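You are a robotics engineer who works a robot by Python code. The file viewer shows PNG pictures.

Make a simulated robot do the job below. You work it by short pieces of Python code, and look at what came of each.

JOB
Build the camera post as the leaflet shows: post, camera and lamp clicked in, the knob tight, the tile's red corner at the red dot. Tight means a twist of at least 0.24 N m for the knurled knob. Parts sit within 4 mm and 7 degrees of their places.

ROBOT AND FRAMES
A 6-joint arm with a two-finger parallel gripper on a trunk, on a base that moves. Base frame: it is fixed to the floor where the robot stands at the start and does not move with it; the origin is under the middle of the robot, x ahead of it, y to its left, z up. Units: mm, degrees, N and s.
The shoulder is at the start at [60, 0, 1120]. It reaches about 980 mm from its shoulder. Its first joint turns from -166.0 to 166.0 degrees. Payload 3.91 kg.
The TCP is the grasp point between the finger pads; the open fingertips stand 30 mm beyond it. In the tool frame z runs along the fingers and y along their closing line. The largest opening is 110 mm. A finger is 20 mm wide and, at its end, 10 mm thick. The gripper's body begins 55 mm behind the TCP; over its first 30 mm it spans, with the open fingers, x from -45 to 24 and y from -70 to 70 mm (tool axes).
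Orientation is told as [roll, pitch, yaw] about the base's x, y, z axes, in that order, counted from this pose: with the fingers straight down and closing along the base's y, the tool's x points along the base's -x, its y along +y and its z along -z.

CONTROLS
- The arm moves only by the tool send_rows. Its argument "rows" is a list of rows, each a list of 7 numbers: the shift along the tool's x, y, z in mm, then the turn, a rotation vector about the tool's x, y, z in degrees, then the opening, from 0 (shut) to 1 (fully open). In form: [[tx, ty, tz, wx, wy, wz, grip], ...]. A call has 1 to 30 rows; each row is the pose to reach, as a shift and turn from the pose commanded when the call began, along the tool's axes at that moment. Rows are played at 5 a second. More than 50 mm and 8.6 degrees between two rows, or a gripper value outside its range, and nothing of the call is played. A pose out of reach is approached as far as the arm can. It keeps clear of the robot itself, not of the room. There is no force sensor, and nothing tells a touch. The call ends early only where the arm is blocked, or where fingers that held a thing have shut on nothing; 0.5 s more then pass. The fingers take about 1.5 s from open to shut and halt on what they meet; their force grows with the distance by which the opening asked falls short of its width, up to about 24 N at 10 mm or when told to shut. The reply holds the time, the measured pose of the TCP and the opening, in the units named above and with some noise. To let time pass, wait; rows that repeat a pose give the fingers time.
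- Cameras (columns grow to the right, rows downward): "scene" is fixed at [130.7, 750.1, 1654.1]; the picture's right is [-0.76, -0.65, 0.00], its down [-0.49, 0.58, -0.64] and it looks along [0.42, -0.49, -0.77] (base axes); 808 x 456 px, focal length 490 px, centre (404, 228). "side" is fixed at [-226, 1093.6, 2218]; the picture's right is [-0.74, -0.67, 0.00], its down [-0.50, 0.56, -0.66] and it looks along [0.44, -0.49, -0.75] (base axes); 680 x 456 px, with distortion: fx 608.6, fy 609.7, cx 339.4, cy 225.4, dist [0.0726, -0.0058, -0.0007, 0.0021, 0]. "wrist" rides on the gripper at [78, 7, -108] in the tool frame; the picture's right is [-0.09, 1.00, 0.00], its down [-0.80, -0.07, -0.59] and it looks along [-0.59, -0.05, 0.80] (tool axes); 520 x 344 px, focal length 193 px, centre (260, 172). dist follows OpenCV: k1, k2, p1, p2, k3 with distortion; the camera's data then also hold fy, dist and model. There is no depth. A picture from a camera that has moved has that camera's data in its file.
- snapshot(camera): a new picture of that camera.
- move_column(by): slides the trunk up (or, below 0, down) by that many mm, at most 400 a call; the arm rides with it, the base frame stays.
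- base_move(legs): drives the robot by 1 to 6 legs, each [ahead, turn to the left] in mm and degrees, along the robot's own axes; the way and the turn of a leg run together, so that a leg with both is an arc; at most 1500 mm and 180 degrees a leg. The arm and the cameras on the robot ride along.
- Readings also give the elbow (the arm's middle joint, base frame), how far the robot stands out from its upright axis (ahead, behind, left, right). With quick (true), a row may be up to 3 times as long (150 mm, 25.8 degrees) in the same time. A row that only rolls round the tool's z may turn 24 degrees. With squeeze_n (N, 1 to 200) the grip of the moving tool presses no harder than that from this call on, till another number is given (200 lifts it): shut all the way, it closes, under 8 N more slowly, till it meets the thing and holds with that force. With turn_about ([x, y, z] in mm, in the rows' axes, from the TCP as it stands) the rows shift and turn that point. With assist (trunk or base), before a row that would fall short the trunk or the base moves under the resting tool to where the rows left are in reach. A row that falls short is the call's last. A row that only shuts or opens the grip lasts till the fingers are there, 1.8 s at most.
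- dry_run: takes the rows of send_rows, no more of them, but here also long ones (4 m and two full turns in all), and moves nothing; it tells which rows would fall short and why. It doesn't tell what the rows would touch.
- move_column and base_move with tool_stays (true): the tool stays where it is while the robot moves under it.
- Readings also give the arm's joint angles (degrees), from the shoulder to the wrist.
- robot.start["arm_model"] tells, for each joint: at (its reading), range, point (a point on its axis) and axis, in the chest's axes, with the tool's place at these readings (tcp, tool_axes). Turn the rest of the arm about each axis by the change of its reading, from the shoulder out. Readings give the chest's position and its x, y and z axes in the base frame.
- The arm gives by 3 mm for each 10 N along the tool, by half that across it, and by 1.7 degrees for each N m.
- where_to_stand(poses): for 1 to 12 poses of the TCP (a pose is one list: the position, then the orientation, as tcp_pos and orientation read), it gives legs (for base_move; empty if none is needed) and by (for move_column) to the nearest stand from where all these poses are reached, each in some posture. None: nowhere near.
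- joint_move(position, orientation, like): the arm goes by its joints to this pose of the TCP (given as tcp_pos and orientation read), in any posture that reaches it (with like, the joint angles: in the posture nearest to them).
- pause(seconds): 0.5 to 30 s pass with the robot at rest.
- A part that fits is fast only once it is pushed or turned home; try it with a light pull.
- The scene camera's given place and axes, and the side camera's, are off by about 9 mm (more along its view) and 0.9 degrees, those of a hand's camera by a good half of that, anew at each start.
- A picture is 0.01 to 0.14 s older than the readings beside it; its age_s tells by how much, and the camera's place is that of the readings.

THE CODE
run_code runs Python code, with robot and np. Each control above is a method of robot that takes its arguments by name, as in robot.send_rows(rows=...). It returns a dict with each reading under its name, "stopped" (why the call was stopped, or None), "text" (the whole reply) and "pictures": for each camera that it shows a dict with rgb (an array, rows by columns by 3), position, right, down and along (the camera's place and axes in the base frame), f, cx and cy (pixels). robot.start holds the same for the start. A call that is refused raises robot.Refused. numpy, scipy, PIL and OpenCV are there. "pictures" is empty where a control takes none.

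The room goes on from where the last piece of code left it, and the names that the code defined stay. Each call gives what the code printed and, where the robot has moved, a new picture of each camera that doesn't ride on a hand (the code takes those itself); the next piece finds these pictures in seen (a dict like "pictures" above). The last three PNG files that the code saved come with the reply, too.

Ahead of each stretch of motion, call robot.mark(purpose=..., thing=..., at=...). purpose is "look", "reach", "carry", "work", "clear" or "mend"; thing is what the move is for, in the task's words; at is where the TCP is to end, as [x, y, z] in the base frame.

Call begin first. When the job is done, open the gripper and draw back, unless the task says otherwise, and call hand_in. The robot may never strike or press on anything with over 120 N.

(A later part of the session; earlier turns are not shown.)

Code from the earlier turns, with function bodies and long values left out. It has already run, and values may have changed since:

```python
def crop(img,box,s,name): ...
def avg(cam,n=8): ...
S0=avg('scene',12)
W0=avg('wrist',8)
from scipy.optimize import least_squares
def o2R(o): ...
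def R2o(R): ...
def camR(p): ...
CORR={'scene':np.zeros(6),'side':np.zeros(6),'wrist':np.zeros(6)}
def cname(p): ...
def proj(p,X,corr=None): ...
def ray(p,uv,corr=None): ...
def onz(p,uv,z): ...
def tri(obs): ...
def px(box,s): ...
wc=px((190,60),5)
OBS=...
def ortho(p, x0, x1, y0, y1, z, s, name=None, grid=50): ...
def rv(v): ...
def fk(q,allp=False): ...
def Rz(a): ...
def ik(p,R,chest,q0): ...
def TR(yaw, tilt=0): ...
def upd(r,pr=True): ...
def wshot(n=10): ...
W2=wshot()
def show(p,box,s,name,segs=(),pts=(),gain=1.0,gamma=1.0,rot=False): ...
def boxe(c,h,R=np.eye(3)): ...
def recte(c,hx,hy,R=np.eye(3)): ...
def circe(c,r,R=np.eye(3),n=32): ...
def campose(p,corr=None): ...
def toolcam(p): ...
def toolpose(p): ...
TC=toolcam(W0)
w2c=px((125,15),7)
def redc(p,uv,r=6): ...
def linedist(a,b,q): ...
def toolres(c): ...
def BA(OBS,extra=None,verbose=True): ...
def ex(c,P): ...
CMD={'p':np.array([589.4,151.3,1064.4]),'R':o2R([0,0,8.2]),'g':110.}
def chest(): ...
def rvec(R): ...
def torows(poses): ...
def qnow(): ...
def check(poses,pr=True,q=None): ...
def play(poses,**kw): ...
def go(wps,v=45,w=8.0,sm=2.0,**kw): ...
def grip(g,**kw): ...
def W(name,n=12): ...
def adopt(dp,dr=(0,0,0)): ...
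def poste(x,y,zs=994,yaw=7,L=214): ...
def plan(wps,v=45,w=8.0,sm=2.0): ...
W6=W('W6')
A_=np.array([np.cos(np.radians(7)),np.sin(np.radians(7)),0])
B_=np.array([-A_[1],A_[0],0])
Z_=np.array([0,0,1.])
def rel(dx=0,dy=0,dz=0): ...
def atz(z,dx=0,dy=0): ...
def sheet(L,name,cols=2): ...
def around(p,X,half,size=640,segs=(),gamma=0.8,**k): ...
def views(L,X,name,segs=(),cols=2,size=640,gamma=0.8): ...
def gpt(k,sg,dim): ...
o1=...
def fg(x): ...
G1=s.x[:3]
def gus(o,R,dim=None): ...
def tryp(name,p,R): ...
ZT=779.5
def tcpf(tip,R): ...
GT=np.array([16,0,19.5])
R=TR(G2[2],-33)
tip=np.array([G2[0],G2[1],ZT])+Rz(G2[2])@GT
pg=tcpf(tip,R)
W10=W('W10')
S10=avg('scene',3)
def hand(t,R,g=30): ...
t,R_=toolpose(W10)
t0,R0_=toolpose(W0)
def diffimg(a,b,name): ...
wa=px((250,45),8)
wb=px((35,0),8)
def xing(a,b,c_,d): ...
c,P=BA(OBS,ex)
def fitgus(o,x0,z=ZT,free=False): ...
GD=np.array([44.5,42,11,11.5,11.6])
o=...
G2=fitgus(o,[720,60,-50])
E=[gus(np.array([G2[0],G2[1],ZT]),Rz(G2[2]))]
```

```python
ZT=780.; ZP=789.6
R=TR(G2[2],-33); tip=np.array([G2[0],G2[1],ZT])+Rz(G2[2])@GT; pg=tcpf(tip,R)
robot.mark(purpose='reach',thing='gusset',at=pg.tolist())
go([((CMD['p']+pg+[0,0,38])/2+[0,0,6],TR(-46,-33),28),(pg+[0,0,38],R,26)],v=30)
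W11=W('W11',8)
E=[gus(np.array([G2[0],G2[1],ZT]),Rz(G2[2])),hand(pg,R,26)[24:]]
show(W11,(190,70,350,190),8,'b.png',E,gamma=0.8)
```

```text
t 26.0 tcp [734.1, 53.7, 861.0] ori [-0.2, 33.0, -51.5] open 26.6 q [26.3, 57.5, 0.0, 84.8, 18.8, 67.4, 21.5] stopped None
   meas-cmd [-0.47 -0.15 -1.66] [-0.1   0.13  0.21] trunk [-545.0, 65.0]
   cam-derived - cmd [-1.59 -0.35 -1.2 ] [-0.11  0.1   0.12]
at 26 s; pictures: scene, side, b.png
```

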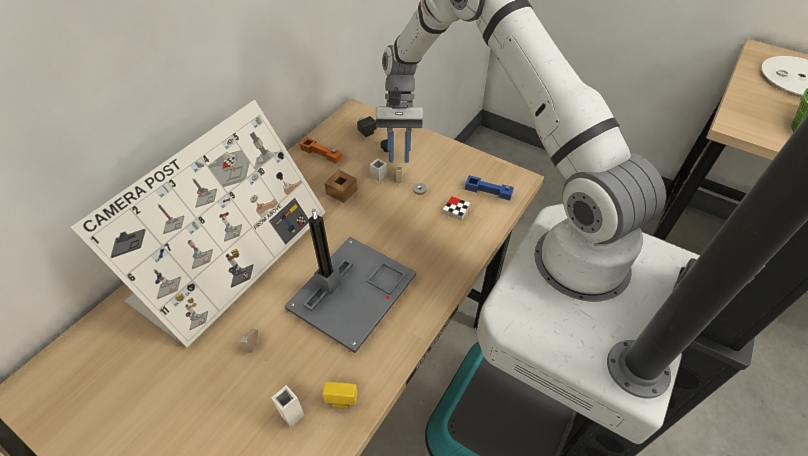

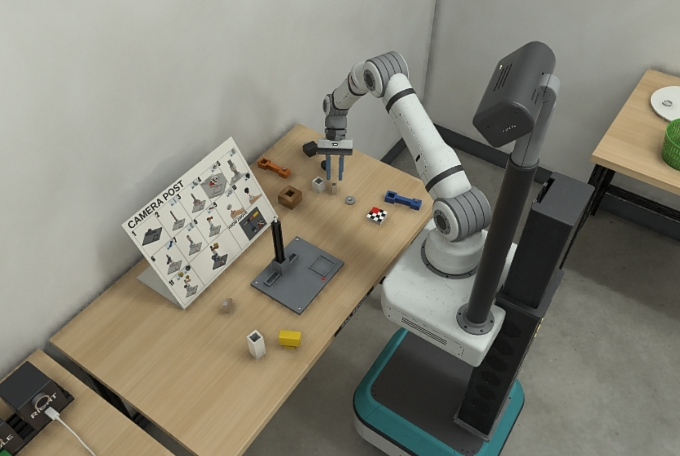

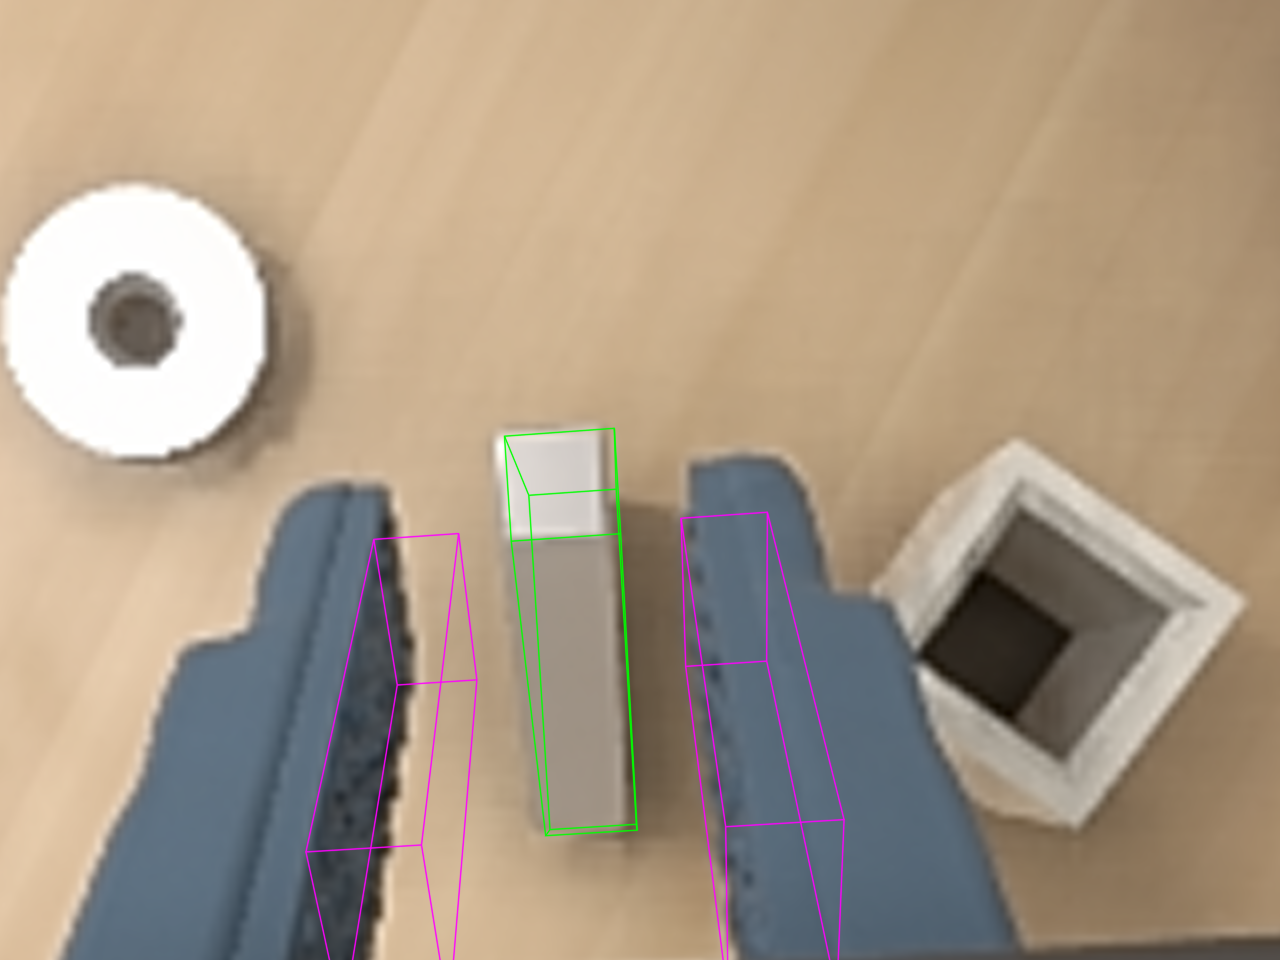

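```python
go([pg+[0,0,0.8]],v=16)
r=grip(0); assert 9<r['opening']<13
W12=W('W12',8)
PC=np.array([619.9,414.8,0])
RG_=Rz(-83); oR=PC-18.8*B_+ZP*Z_; Rp=TR(-83,-33); pp=tcpf(oR+RG_@GT,Rp)
robot.mark(purpose='carry',thing='gusset',at=pp.tolist())
go([(pg+[0,0,62],None,None,28),(pp-45*B_+62*Z_,Rp),(pp-4*B_+19*Z_,None,None,22)])
W13=W('W13'); S13=avg('scene',4)
def rigid(pa,pb,o,R):
    ta,Ra=toolpose(pa); tb,Rb=toolpose(pb); return tb+Rb@Ra.T@(o-ta),Rb@Ra.T@R
def plate_edges(PC=None):
    PC=globals()['PC'] if PC is None else PC; R=Rz(7)
    return recte(PC+839.3*Z_,18.3,18.3,R)+recte(PC-41*B_+799.5*Z_,6.5,22.7,R)+recte(PC+41*B_+799.5*Z_,6.5,22.7,R)
o,Rg=rigid(W12,W13,np.array([G2[0],G2[1],ZT]),Rz(G2[2]))
show(W13,(0,0,520,344),3,'a.png'); show(W13,(200,70,320,195),10,'b.png',gamma=0.7);show(W13,(200,70,320,195),10,'c.png',[gus(o,Rg),plate_edges()],gamma=0.7)
```

```text
t 27.3 tcp [734.6, 53.6, 823.8] ori [-0.1, 33.0, -51.5] open 26.6 q [26.3, 61.6, 0.0, 83.1, 19.1, 65.2, 20.5] stopped None
   meas-cmd [ 0.03 -0.25 -1.66] [-0.05  0.07  0.16] trunk [-545.0, 65.0]
t 28.1 tcp [734.8, 53.6, 823.7] ori [-0.1, 33.0, -51.5] open 11.1 q [26.3, 61.6, 0.0, 83.0, 19.1, 65.2, 20.5] stopped None
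   meas-cmd [ 0.23 -0.25 -1.76] [-0.05  0.07  0.16] trunk [-545.0, 65.0]
   cam-derived - cmd [-0.78 -0.91 -0.49] [-0.13  0.09  0.1 ]
t 31.3 tcp [626.3, 360.0, 854.2] ori [-0.2, 33.1, -82.9] open 11.1 q [-3.9, 45.0, 0.0, 121.9, 74.7, 34.4, 24.0] stopped None
   meas-cmd [-0.32 -0.07  0.94] [0.08 0.18 0.21] trunk [-545.0, 65.0]
   cam-derived - cmd [ 1.17 -1.25 -0.11] [0.06 0.13 0.2 ]
at 31 s; pictures: scene, side, a.png, b.png, c.png
```

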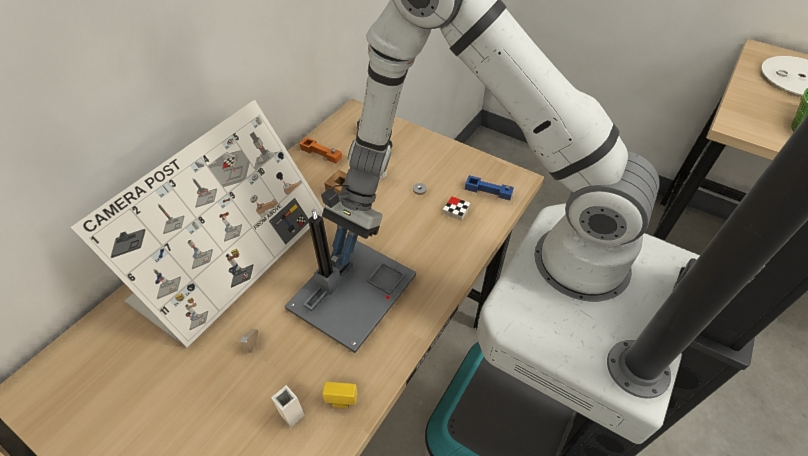

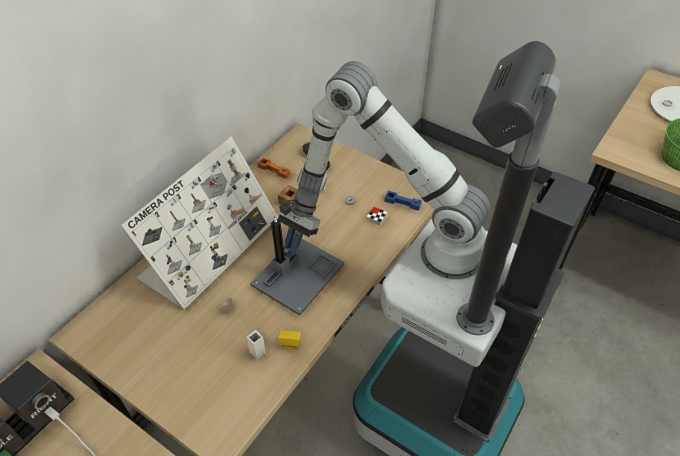

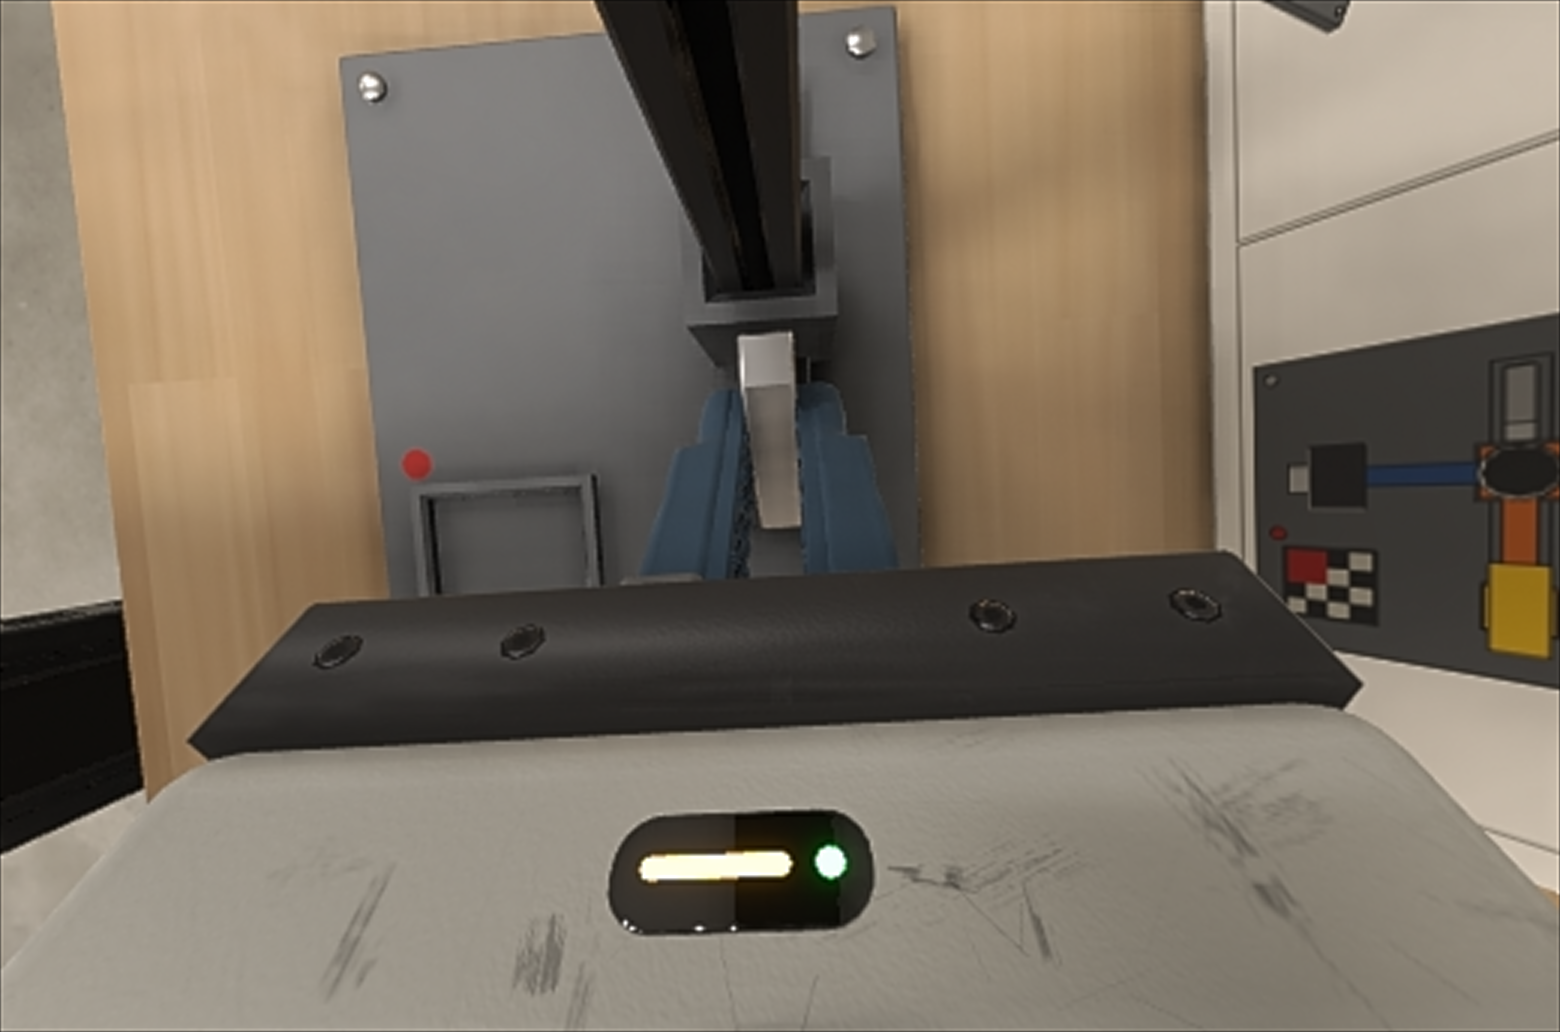

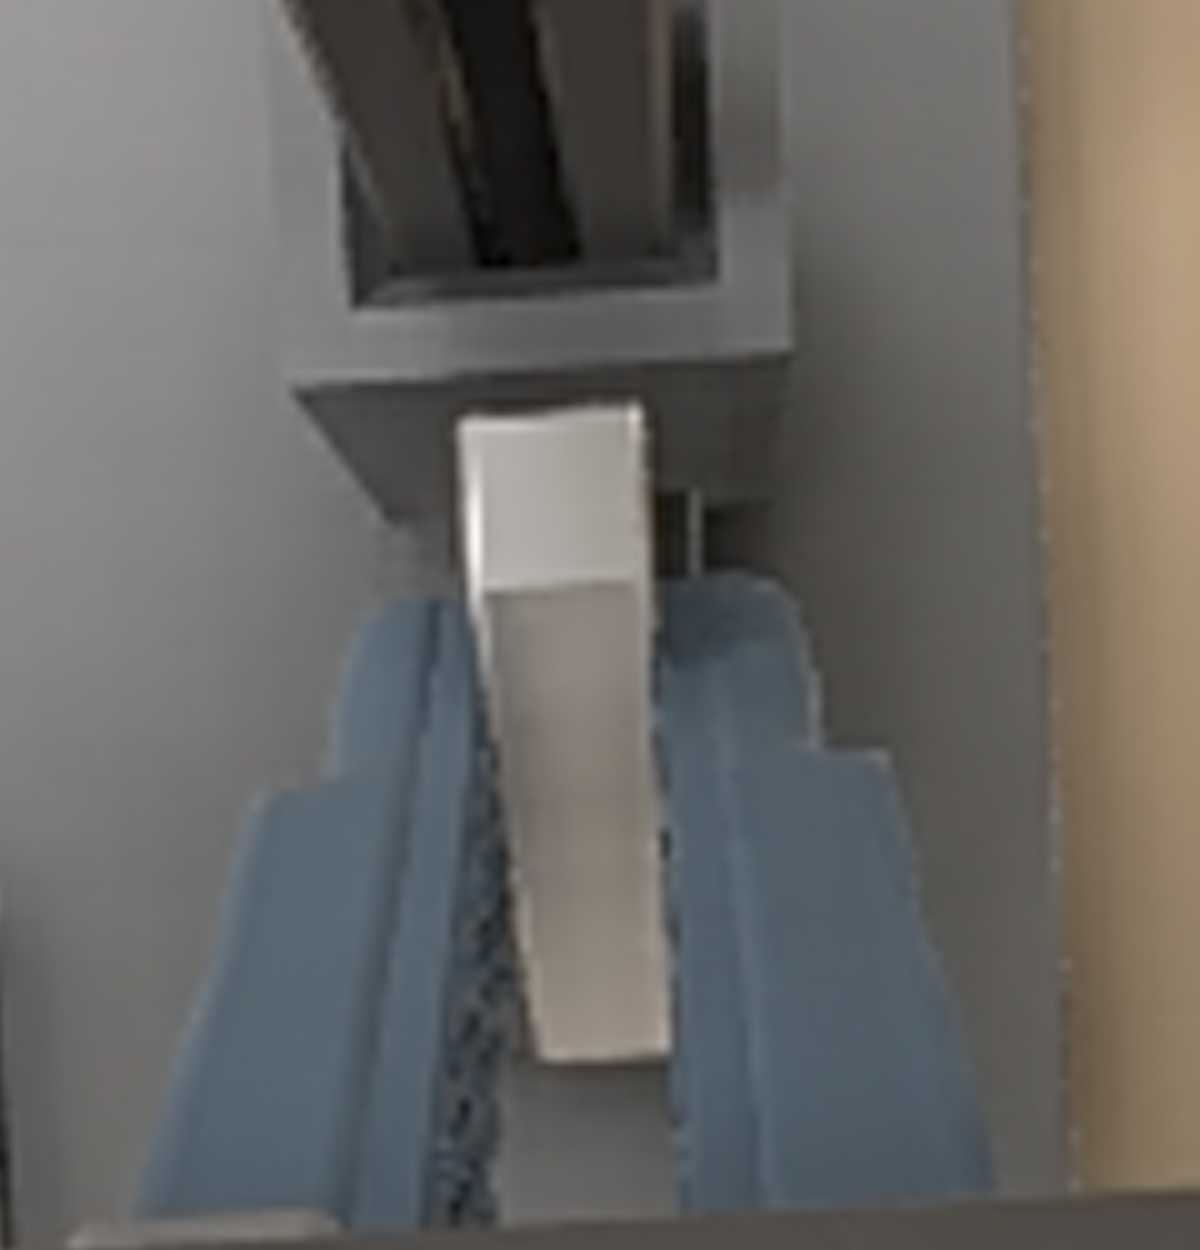

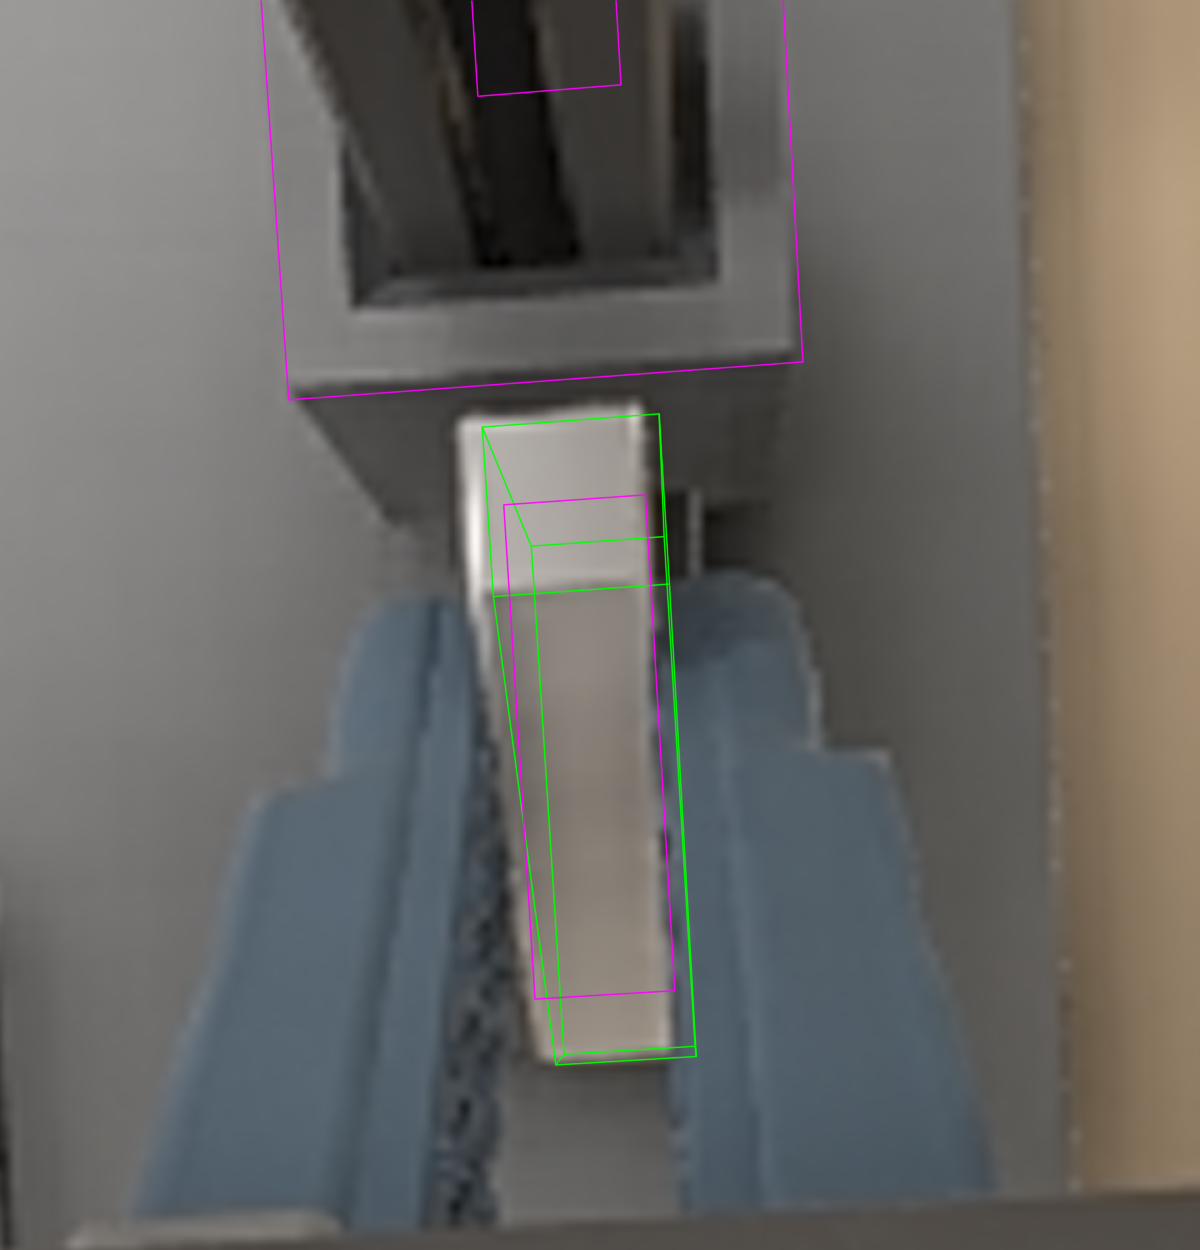

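```python
w=px((200,70),10)
a=onz(W13,w(290,388),839.3); b=onz(W13,w(796,351),839.3); m=(a+b)/2; print(a,b,np.linalg.norm(a-b),np.degrees(np.arctan2(*(b-a)[1::-1])))
oo=[(4,-1,(W13,w(457,417))),(4,1,(W13,w(642,402))),(3,-1,(W13,w(470,592))),(3,1,(W13,w(652,579))),(2,-1,(W13,w(533,1064))),(2,1,(W13,w(672,1056)))]
g=fitgus(oo,[o[0],o[1],-83],z=o[2],free=True); print(o)
d=m-np.array([g[0],g[1],m[2]]); print('wall - gusset: a',d@A_,'b',d@B_)
dd=(d@A_)*A_+(d@B_-0.4)*B_
assert abs(d@A_)<2 and 2<d@B_<6
base=CMD['p']+dd
r=go([(base-3*Z_,Rz(-0.1)@CMD['R']),base-20*Z_],v=7)
W14=W('W14',8); S14=avg('scene',4)
show(W14,(200,70,320,195),8,'b.png',gamma=0.7)
```

```text
[604.01 395.24 839.3 ] [639.76 399.6  839.3 ] 36.00722775254229 6.951150426869628
[623.55 391.93 -83.57  45.06  11.4   11.93] 0.178357468298688
[624.94 391.38 808.25]
wall - gusset: a -0.979352587813125 b 5.648199110454501
t 32.7 tcp [623.6, 364.6, 835.8] ori [-0.1, 33.3, -83.3] open 11.1 q [-4.6, 47.4, 0.0, 121.4, 78.7, 33.7, 20.6] stopped None
   meas-cmd [-1.41 -0.56  2.54] [ 0.29  0.12 -0.15] trunk [-545.0, 65.0]
   cam-derived - cmd [-1.11 -0.63  2.98] [ 0.21  0.19 -0.11]
at 33 s; pictures: scene, side, b.png
```

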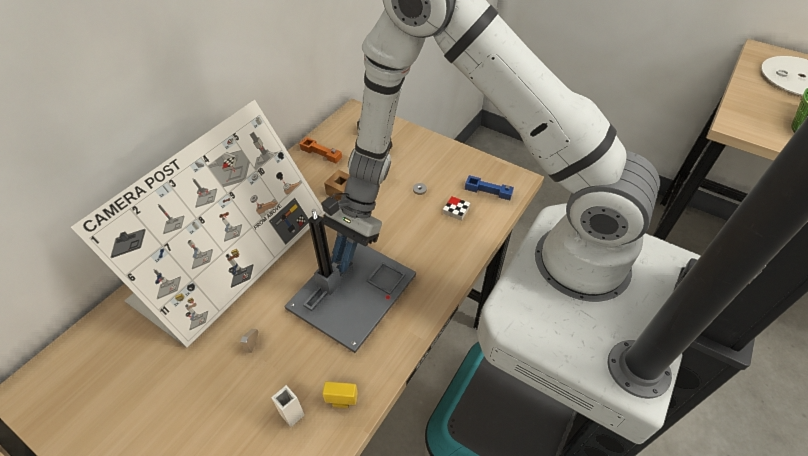

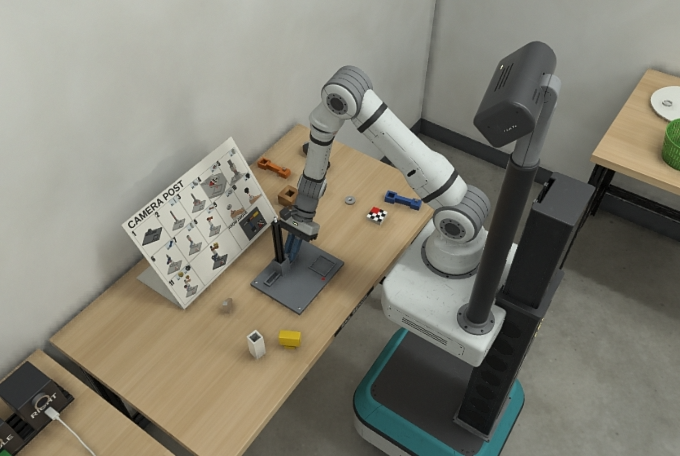

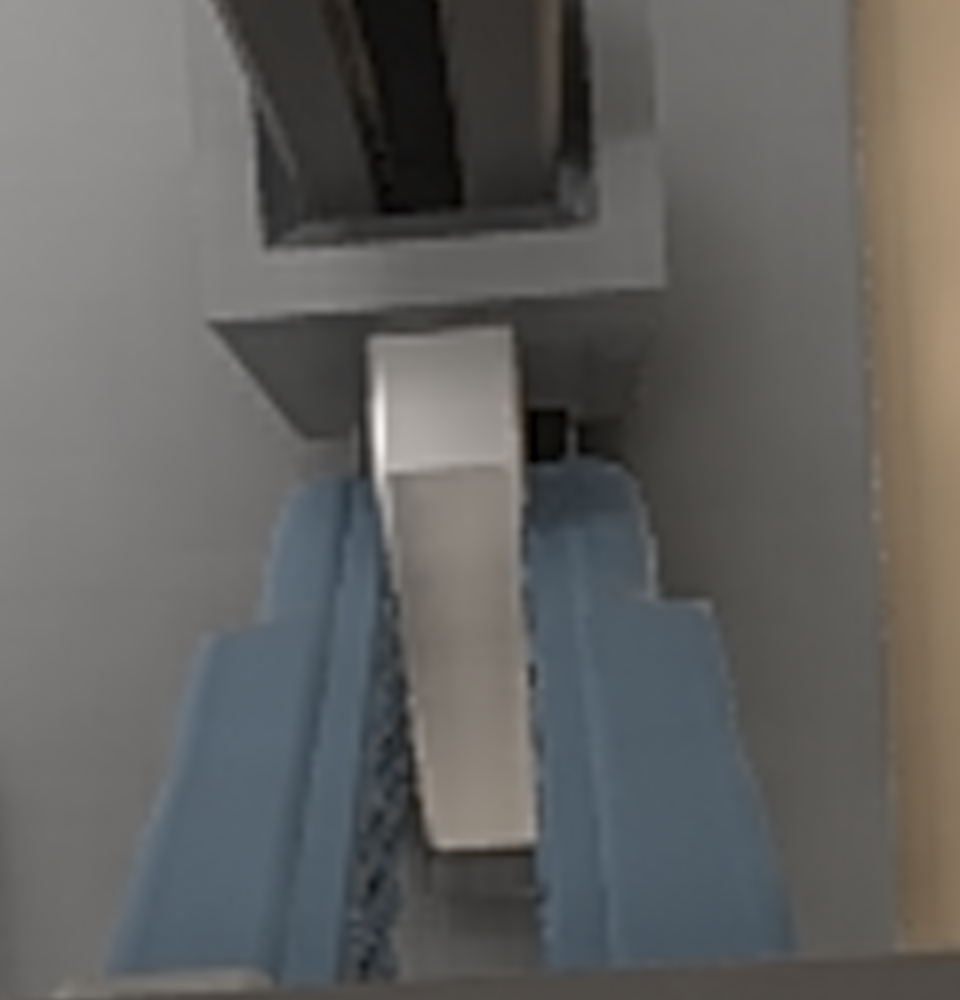

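```python
def boxpts(c,h,R=np.eye(3),st=7):
    g=np.meshgrid(*[np.linspace(-x,x,max(2,int(2*x/st)+1)) for x in h]); Q=np.c_[g[0].ravel(),g[1].ravel(),g[2].ravel()]
    Q=Q[(np.abs(np.abs(Q)-np.array(h))<1e-6).any(1)]; return np.array(c)+Q@R.T
tc_,Rc_=campose(TC)
HB=np.r_[boxpts([0,0,-75],[24,60,20]),boxpts([-32,0,-90],[13,35,30])]; HC=boxpts(tc_-Rc_[:,2]*21,[16,15,17],Rc_)
def armpts(q,g):
    p,R,pts=fk(q,True); cp,cR=chest(); p=cp+cR@p; R=cR@R; pts=[cp+cR@x for x in pts]
    F_=np.concatenate([np.r_[boxpts([0,s*(g/2+5),17],[10,5,13],st=4),boxpts([0,s*(g/2+7.5),-25],[10,7.5,30],st=5)] for s in(-1,1)])
    o={'fingers':(p+F_@R.T,0),'body':(p+HB@R.T,0),'cam':(p+HC@R.T,0)}
    o['wrist']=(np.linspace(p-125*R[:,2],pts[4],6),np.array([42,42,45,50,60,60]))
    o['fore']=(np.linspace(pts[4],pts[3],12),55)
    return o
LF0=np.array([780.5,271.8,783]); LFu=np.array([148,18,258.]); LFL=np.linalg.norm(LFu); LFu/=LFL; LFR=np.array([LFu,B_,np.cross(LFu,B_)]).T
def dbox(Q,c,h,R): 
    d=np.abs((Q-np.array(c))@R)-np.array(h); return np.linalg.norm(d.clip(0,None),axis=1)+np.minimum(d.max(1),0)
OB={'post':(PC+898*Z_,[10,10,109],Rz(7)),'stud':(PC+1015*Z_,[4,4,9],Rz(7)),'sock':(PC+815*Z_,[18,18,25],Rz(7)),'leaf':(LF0+LFu*LFL/2+210*B_,[LFL/2,210,2],LFR),
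'spL':([479,642,820],[16,16,40],Rz(-3)),'lamp':([435,562,805],[30,15,25],Rz(30)),'holder':([801,195,800],[28,28,20],Rz(7)),'spS':([771,92.4,799],[15.5,15.5,19],Rz(0)),'knob':([820,6,792],[16,16,12],Rz(0)),'camera':([910,-15,800],[16,22,20],Rz(-15)),'table':([700,400,770],[400,700,10],Rz(7))}
def clear(poses,skip=(),lim=30,q=None):
    q=qnow() if q is None else q; best={}; prev=q
    for i,(p,R,g) in enumerate(poses):
        q,e=ik(p,R,chest(),q)
        for qq in ((prev+q)/2,q):
            for n,(Q,r) in armpts(qq,max(g,12)).items():
                for k,ob in OB.items():
                    if k in skip: continue
                    d=(dbox(Q,*ob)-r).min()
                    if d<best.get((n,k),(lim,))[0]: best[(n,k)]=(round(float(d),1),i)
        prev=q
    print('clear',best); return best
s=fitgus(o1,G1); G1=s
R=TR(G1[2],-33); tip=np.array([G1[0],G1[1],ZT])+Rz(G1[2])@GT; pg=tcpf(tip,R)
def PL(a,b,z): return PC+a*A_+b*B_+z*Z_
wps=[(PL(0,-62,885),None,28,25),PL(-95,-55,905),PL(-125,20,910),(PL(-115,150,915),TR(-62,-33)),(PL(-40,195,905),R),(pg+[0,0,40],R,32,30)]
ps=plan(wps); check(ps); clear(ps); clear([(pg,R,30)],q=ik(pg,R,chest(),np.array([-27,60,88,54,45,49.]))[0],lim=60)
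wps2=[(PL(0,-64,885),None,28,25),PL(0,-64,1000),PL(0,-40,1080),(PL(10,40,1085),TR(-70,-33)),(pg+[-5,-10,190],R),(pg+[0,0,40],R,32)]
ps=plan(wps2); check(ps); clear(ps)
```

```text
[632.42 617.4  -54.63] 0.47523299384690143
rows 17 ok True err 0.0 min [-34.  31.  87.  47.  31.  15.] max [ -4.  56. 141.  95.  48.  53.] end [-27.  56.  87.  47.  48.  53.]
clear {('fingers', 'post'): (16.6, 0), ('fingers', 'sock'): (8.6, 0), ('fingers', 'table'): (27.0, 0), ('cam', 'post'): (22.8, 0), ('cam', 'stud'): (29.3, 0), ('wrist', 'stud'): (29.7, 10)}
clear {('fingers', 'table'): (14.1, 0), ('body', 'leaf'): (46.6, 0), ('wrist', 'post'): (54.3, 0), ('fore', 'post'): (34.7, 0), ('fore', 'stud'): (32.4, 0)}
rows 17 ok True err 0.0 min [-27.  18.  87.  41.  34.  21.] max [ -3.  56. 124.  78.  56.  66.] end [-27.  56.  87.  47.  48.  53.]
clear {('fingers', 'post'): (16.9, 0), ('fingers', 'sock'): (8.9, 0), ('fingers', 'table'): (27.2, 0), ('cam', 'post'): (23.1, 0), ('cam', 'stud'): (29.6, 0), ('fingers', 'stud'): (21.5, 7)}
at 33 s; pictures: none, as the robot has not moved
```

```python
robot.mark(purpose='clear',thing='gusset',at=PL(0,-62,885).tolist())
play([(CMD['p']+1*Z_,CMD['R'],26)])
robot.mark(purpose='reach',thing='second gusset',at=pg.tolist())
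go(wps)
W15=W('W15'); S15=avg('scene',4)
E=[gus(np.array([G1[0],G1[1],ZT]),Rz(G1[2])),gus(PL(0,-18.5,ZP),Rz(-83))]
show(W15,(0,0,520,344),3,'a.png'); show(W15,(200,70,320,195),9,'b.png',E[:1],gamma=0.8); views([(S15,30)],PL(0,-20,810),'c.png',E,cols=1,size=800)
```

```text
t 33.5 tcp [624.6, 364.3, 833.2] ori [-0.2, 33.3, -83.3] open 25.9 q [-4.7, 47.7, 0.0, 121.4, 79.4, 33.6, 19.9] stopped None
   meas-cmd [-0.41 -0.86 -1.06] [ 0.28  0.2  -0.09] trunk [-545.0, 65.0]
t 37.4 tcp [651.6, 590.1, 863.5] ori [-0.3, 32.8, -54.7] open 32.2 q [-26.4, 56.0, 0.0, 87.7, 47.0, 47.7, 53.2] stopped None
   meas-cmd [ 0.47 -0.93 -1.16] [-0.31  0.09  0.09] trunk [-545.0, 65.0]
   cam-derived - cmd [-1.22 -1.04 -0.47] [-0.27  0.08  0.01]
at 37 s; pictures: scene, side, a.png, b.png, c.png
```

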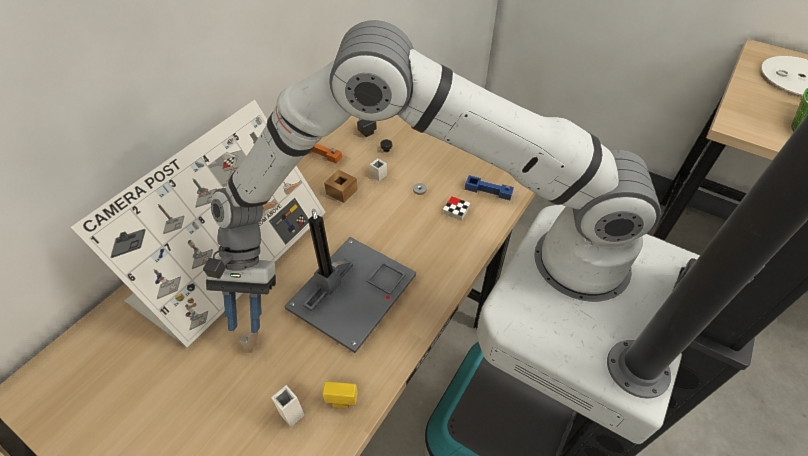

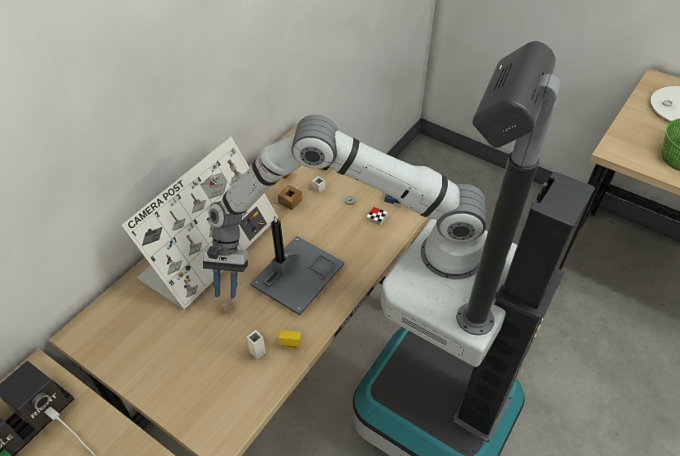

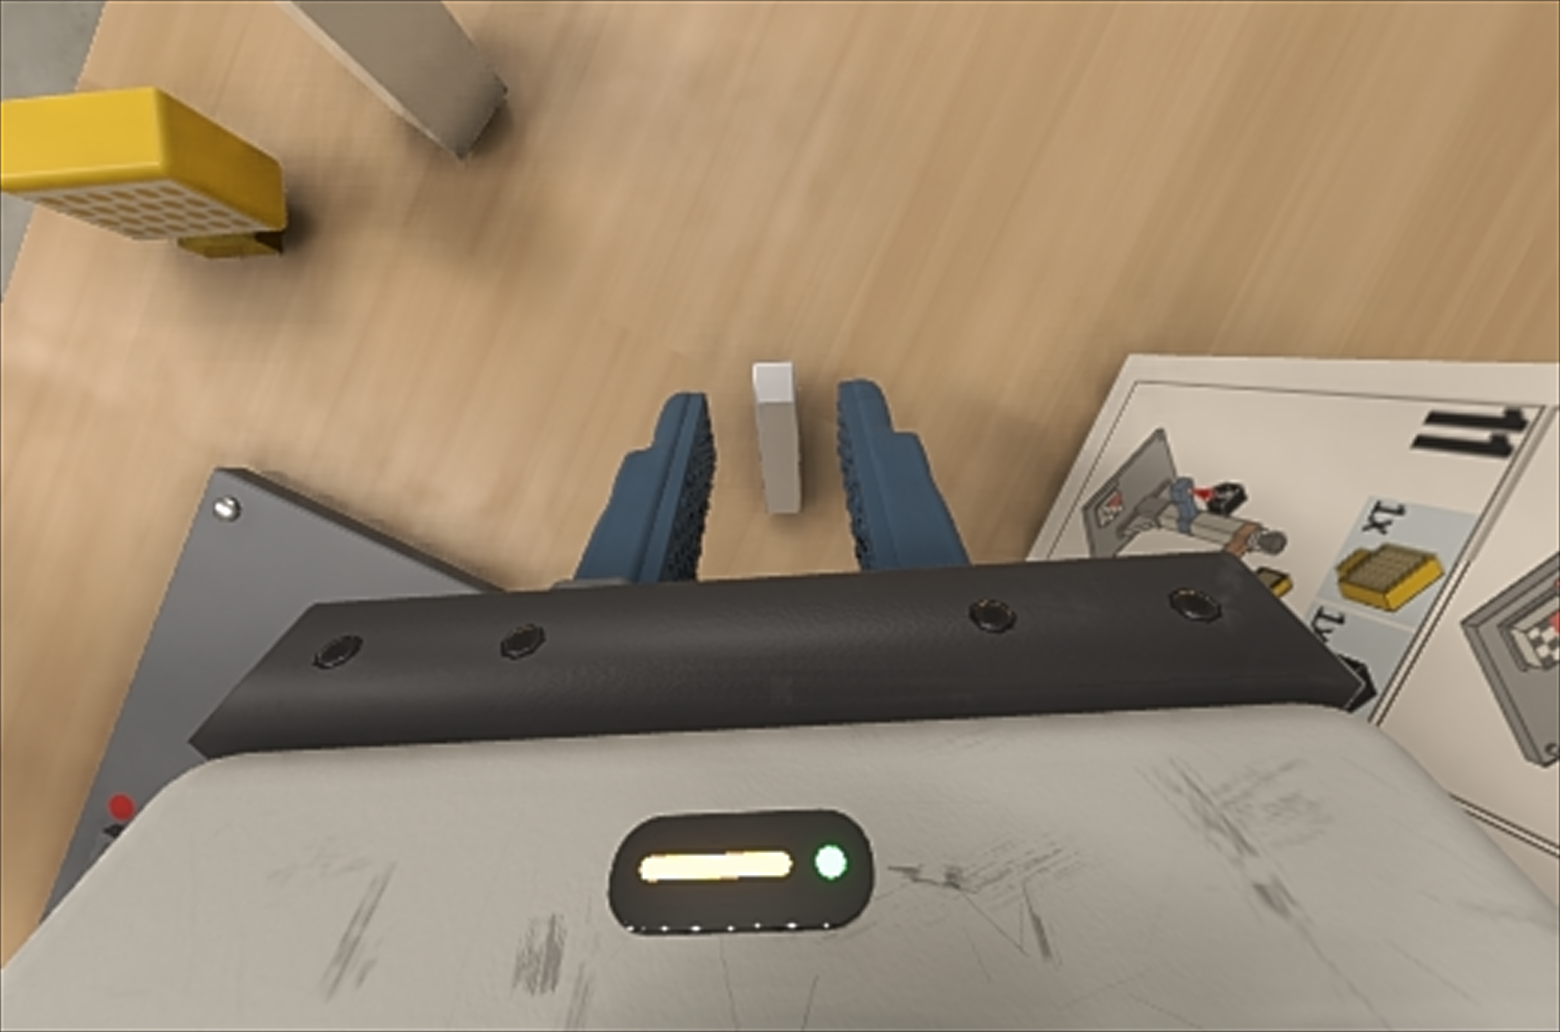

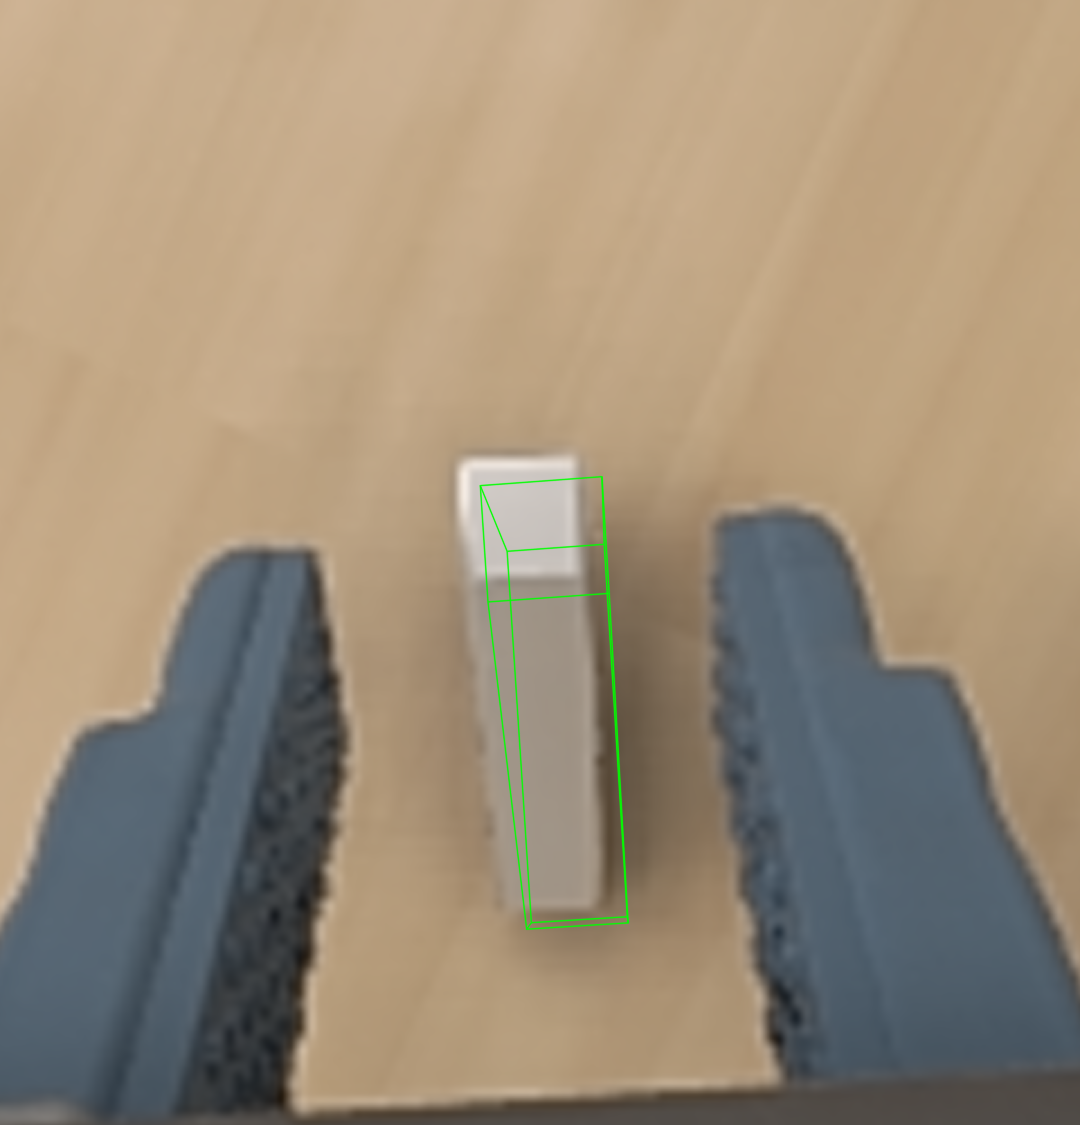

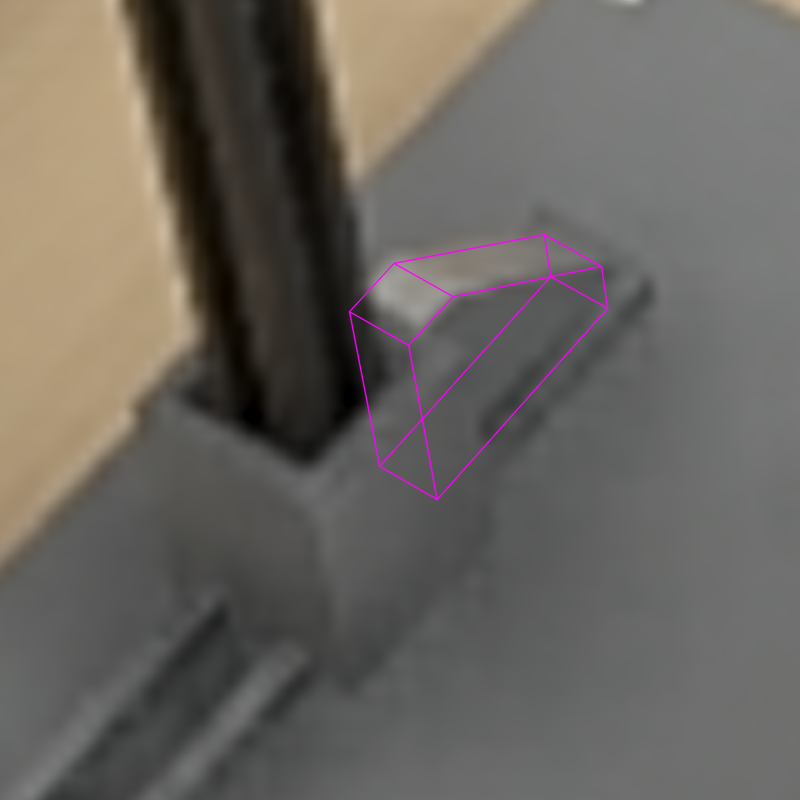

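```python
GD=np.array([45,42,11.3,11.5,11.9])
w=px((200,70),9)
oo=[(4,-1,(W15,w(457,461))),(4,1,(W15,w(578,455))),(3,-1,(W15,w(464,579))),(3,1,(W15,w(583,575))),(2,-1,(W15,w(502,912))),(2,1,(W15,w(603,907)))]
G1=fitgus(oo,G1)
def off(Wx): return Wx['cmd'][0]-toolpose(Wx)[0]
R=TR(G1[2],-33); pg=tcpf(np.array([G1[0],G1[1],ZT])+Rz(G1[2])@GT,R)+off(W15)
oL=PL(0,18.5,ZP); Rp=TR(97,-33); pp=tcpf(oL+Rz(97)@GT,Rp)
go([(pg+0.4*Z_,R,28)],v=16)
r=grip(0); assert 9<r['opening']<13
W16=W('W16',8)
wps=[(pg+[0,0,30],None,None,25),(pg+[-25,0,55],TR(-20,-33)),(PL(-5,150,885),TR(30,-33)),(PL(-3,110,885),TR(75,-33)),(pp+30*B_+42*Z_,Rp),(pp+4*B_+19*Z_,None,None,20)]
ps=plan(wps); assert check(ps); b=clear(ps)
assert min([v[0] for k,v in b.items() if k[0]!='fingers']+[99])>12
robot.mark(purpose='carry',thing='second gusset',at=pp.tolist())
play(ps)
W17=W('W17'); S17=avg('scene',4)
o,Rg=rigid(W16,W17,np.array([G1[0],G1[1],ZT]),Rz(G1[2]))
show(W17,(0,0,520,344),3,'a.png'); show(W17,(200,70,320,195),10,'b.png',gamma=0.7)
```

```text
[629.26 618.2  -55.48] 0.17335042360695924
t 38.6 tcp [648.7, 593.5, 824.8] ori [-0.1, 32.8, -55.2] open 29.2 q [-26.8, 60.3, 0.0, 86.5, 49.7, 45.3, 50.5] stopped None
   meas-cmd [-0.11  0.91 -0.73] [-0.21 -0.04  0.34] trunk [-545.0, 65.0]
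t 39.4 tcp [648.8, 593.6, 824.5] ori [-0.1, 32.8, -55.8] open 10.9 q [-26.8, 60.2, 0.0, 86.7, 50.0, 45.0, 50.7] stopped None
   meas-cmd [-0.01  1.01 -1.03] [-0.21 -0.04 -0.26] trunk [-545.0, 65.0]
   cam-derived - cmd [-0.72  1.89 -1.65] [-0.25  0.   -0.35]
rows 24 ok True err 0.0 min [-42.  54.  72. -29.  46. -28.] max [-27.  61.  95.  50.  79.  52.] end [-40.  54.  95. -29.  58. -27.]
clear {('fingers', 'table'): (17.8, 0), ('fingers', 'sock'): (12.1, 23), ('fingers', 'post'): (20.1, 23), ('cam', 'post'): (26.8, 23)}
t 44.6 tcp [613.5, 469.7, 851.7] ori [0.2, 33.1, 97.2] open 10.9 q [-39.9, 54.2, 0.0, 95.1, -29.2, 57.4, -27.4] stopped None
   meas-cmd [ 0.28  0.47 -1.56] [-0.12  0.15  0.09] trunk [-545.0, 65.0]
   cam-derived - cmd [ 0.71 -0.76 -0.67] [-0.23  0.26  0.12]
at 45 s; pictures: scene, side, a.png, b.png
```

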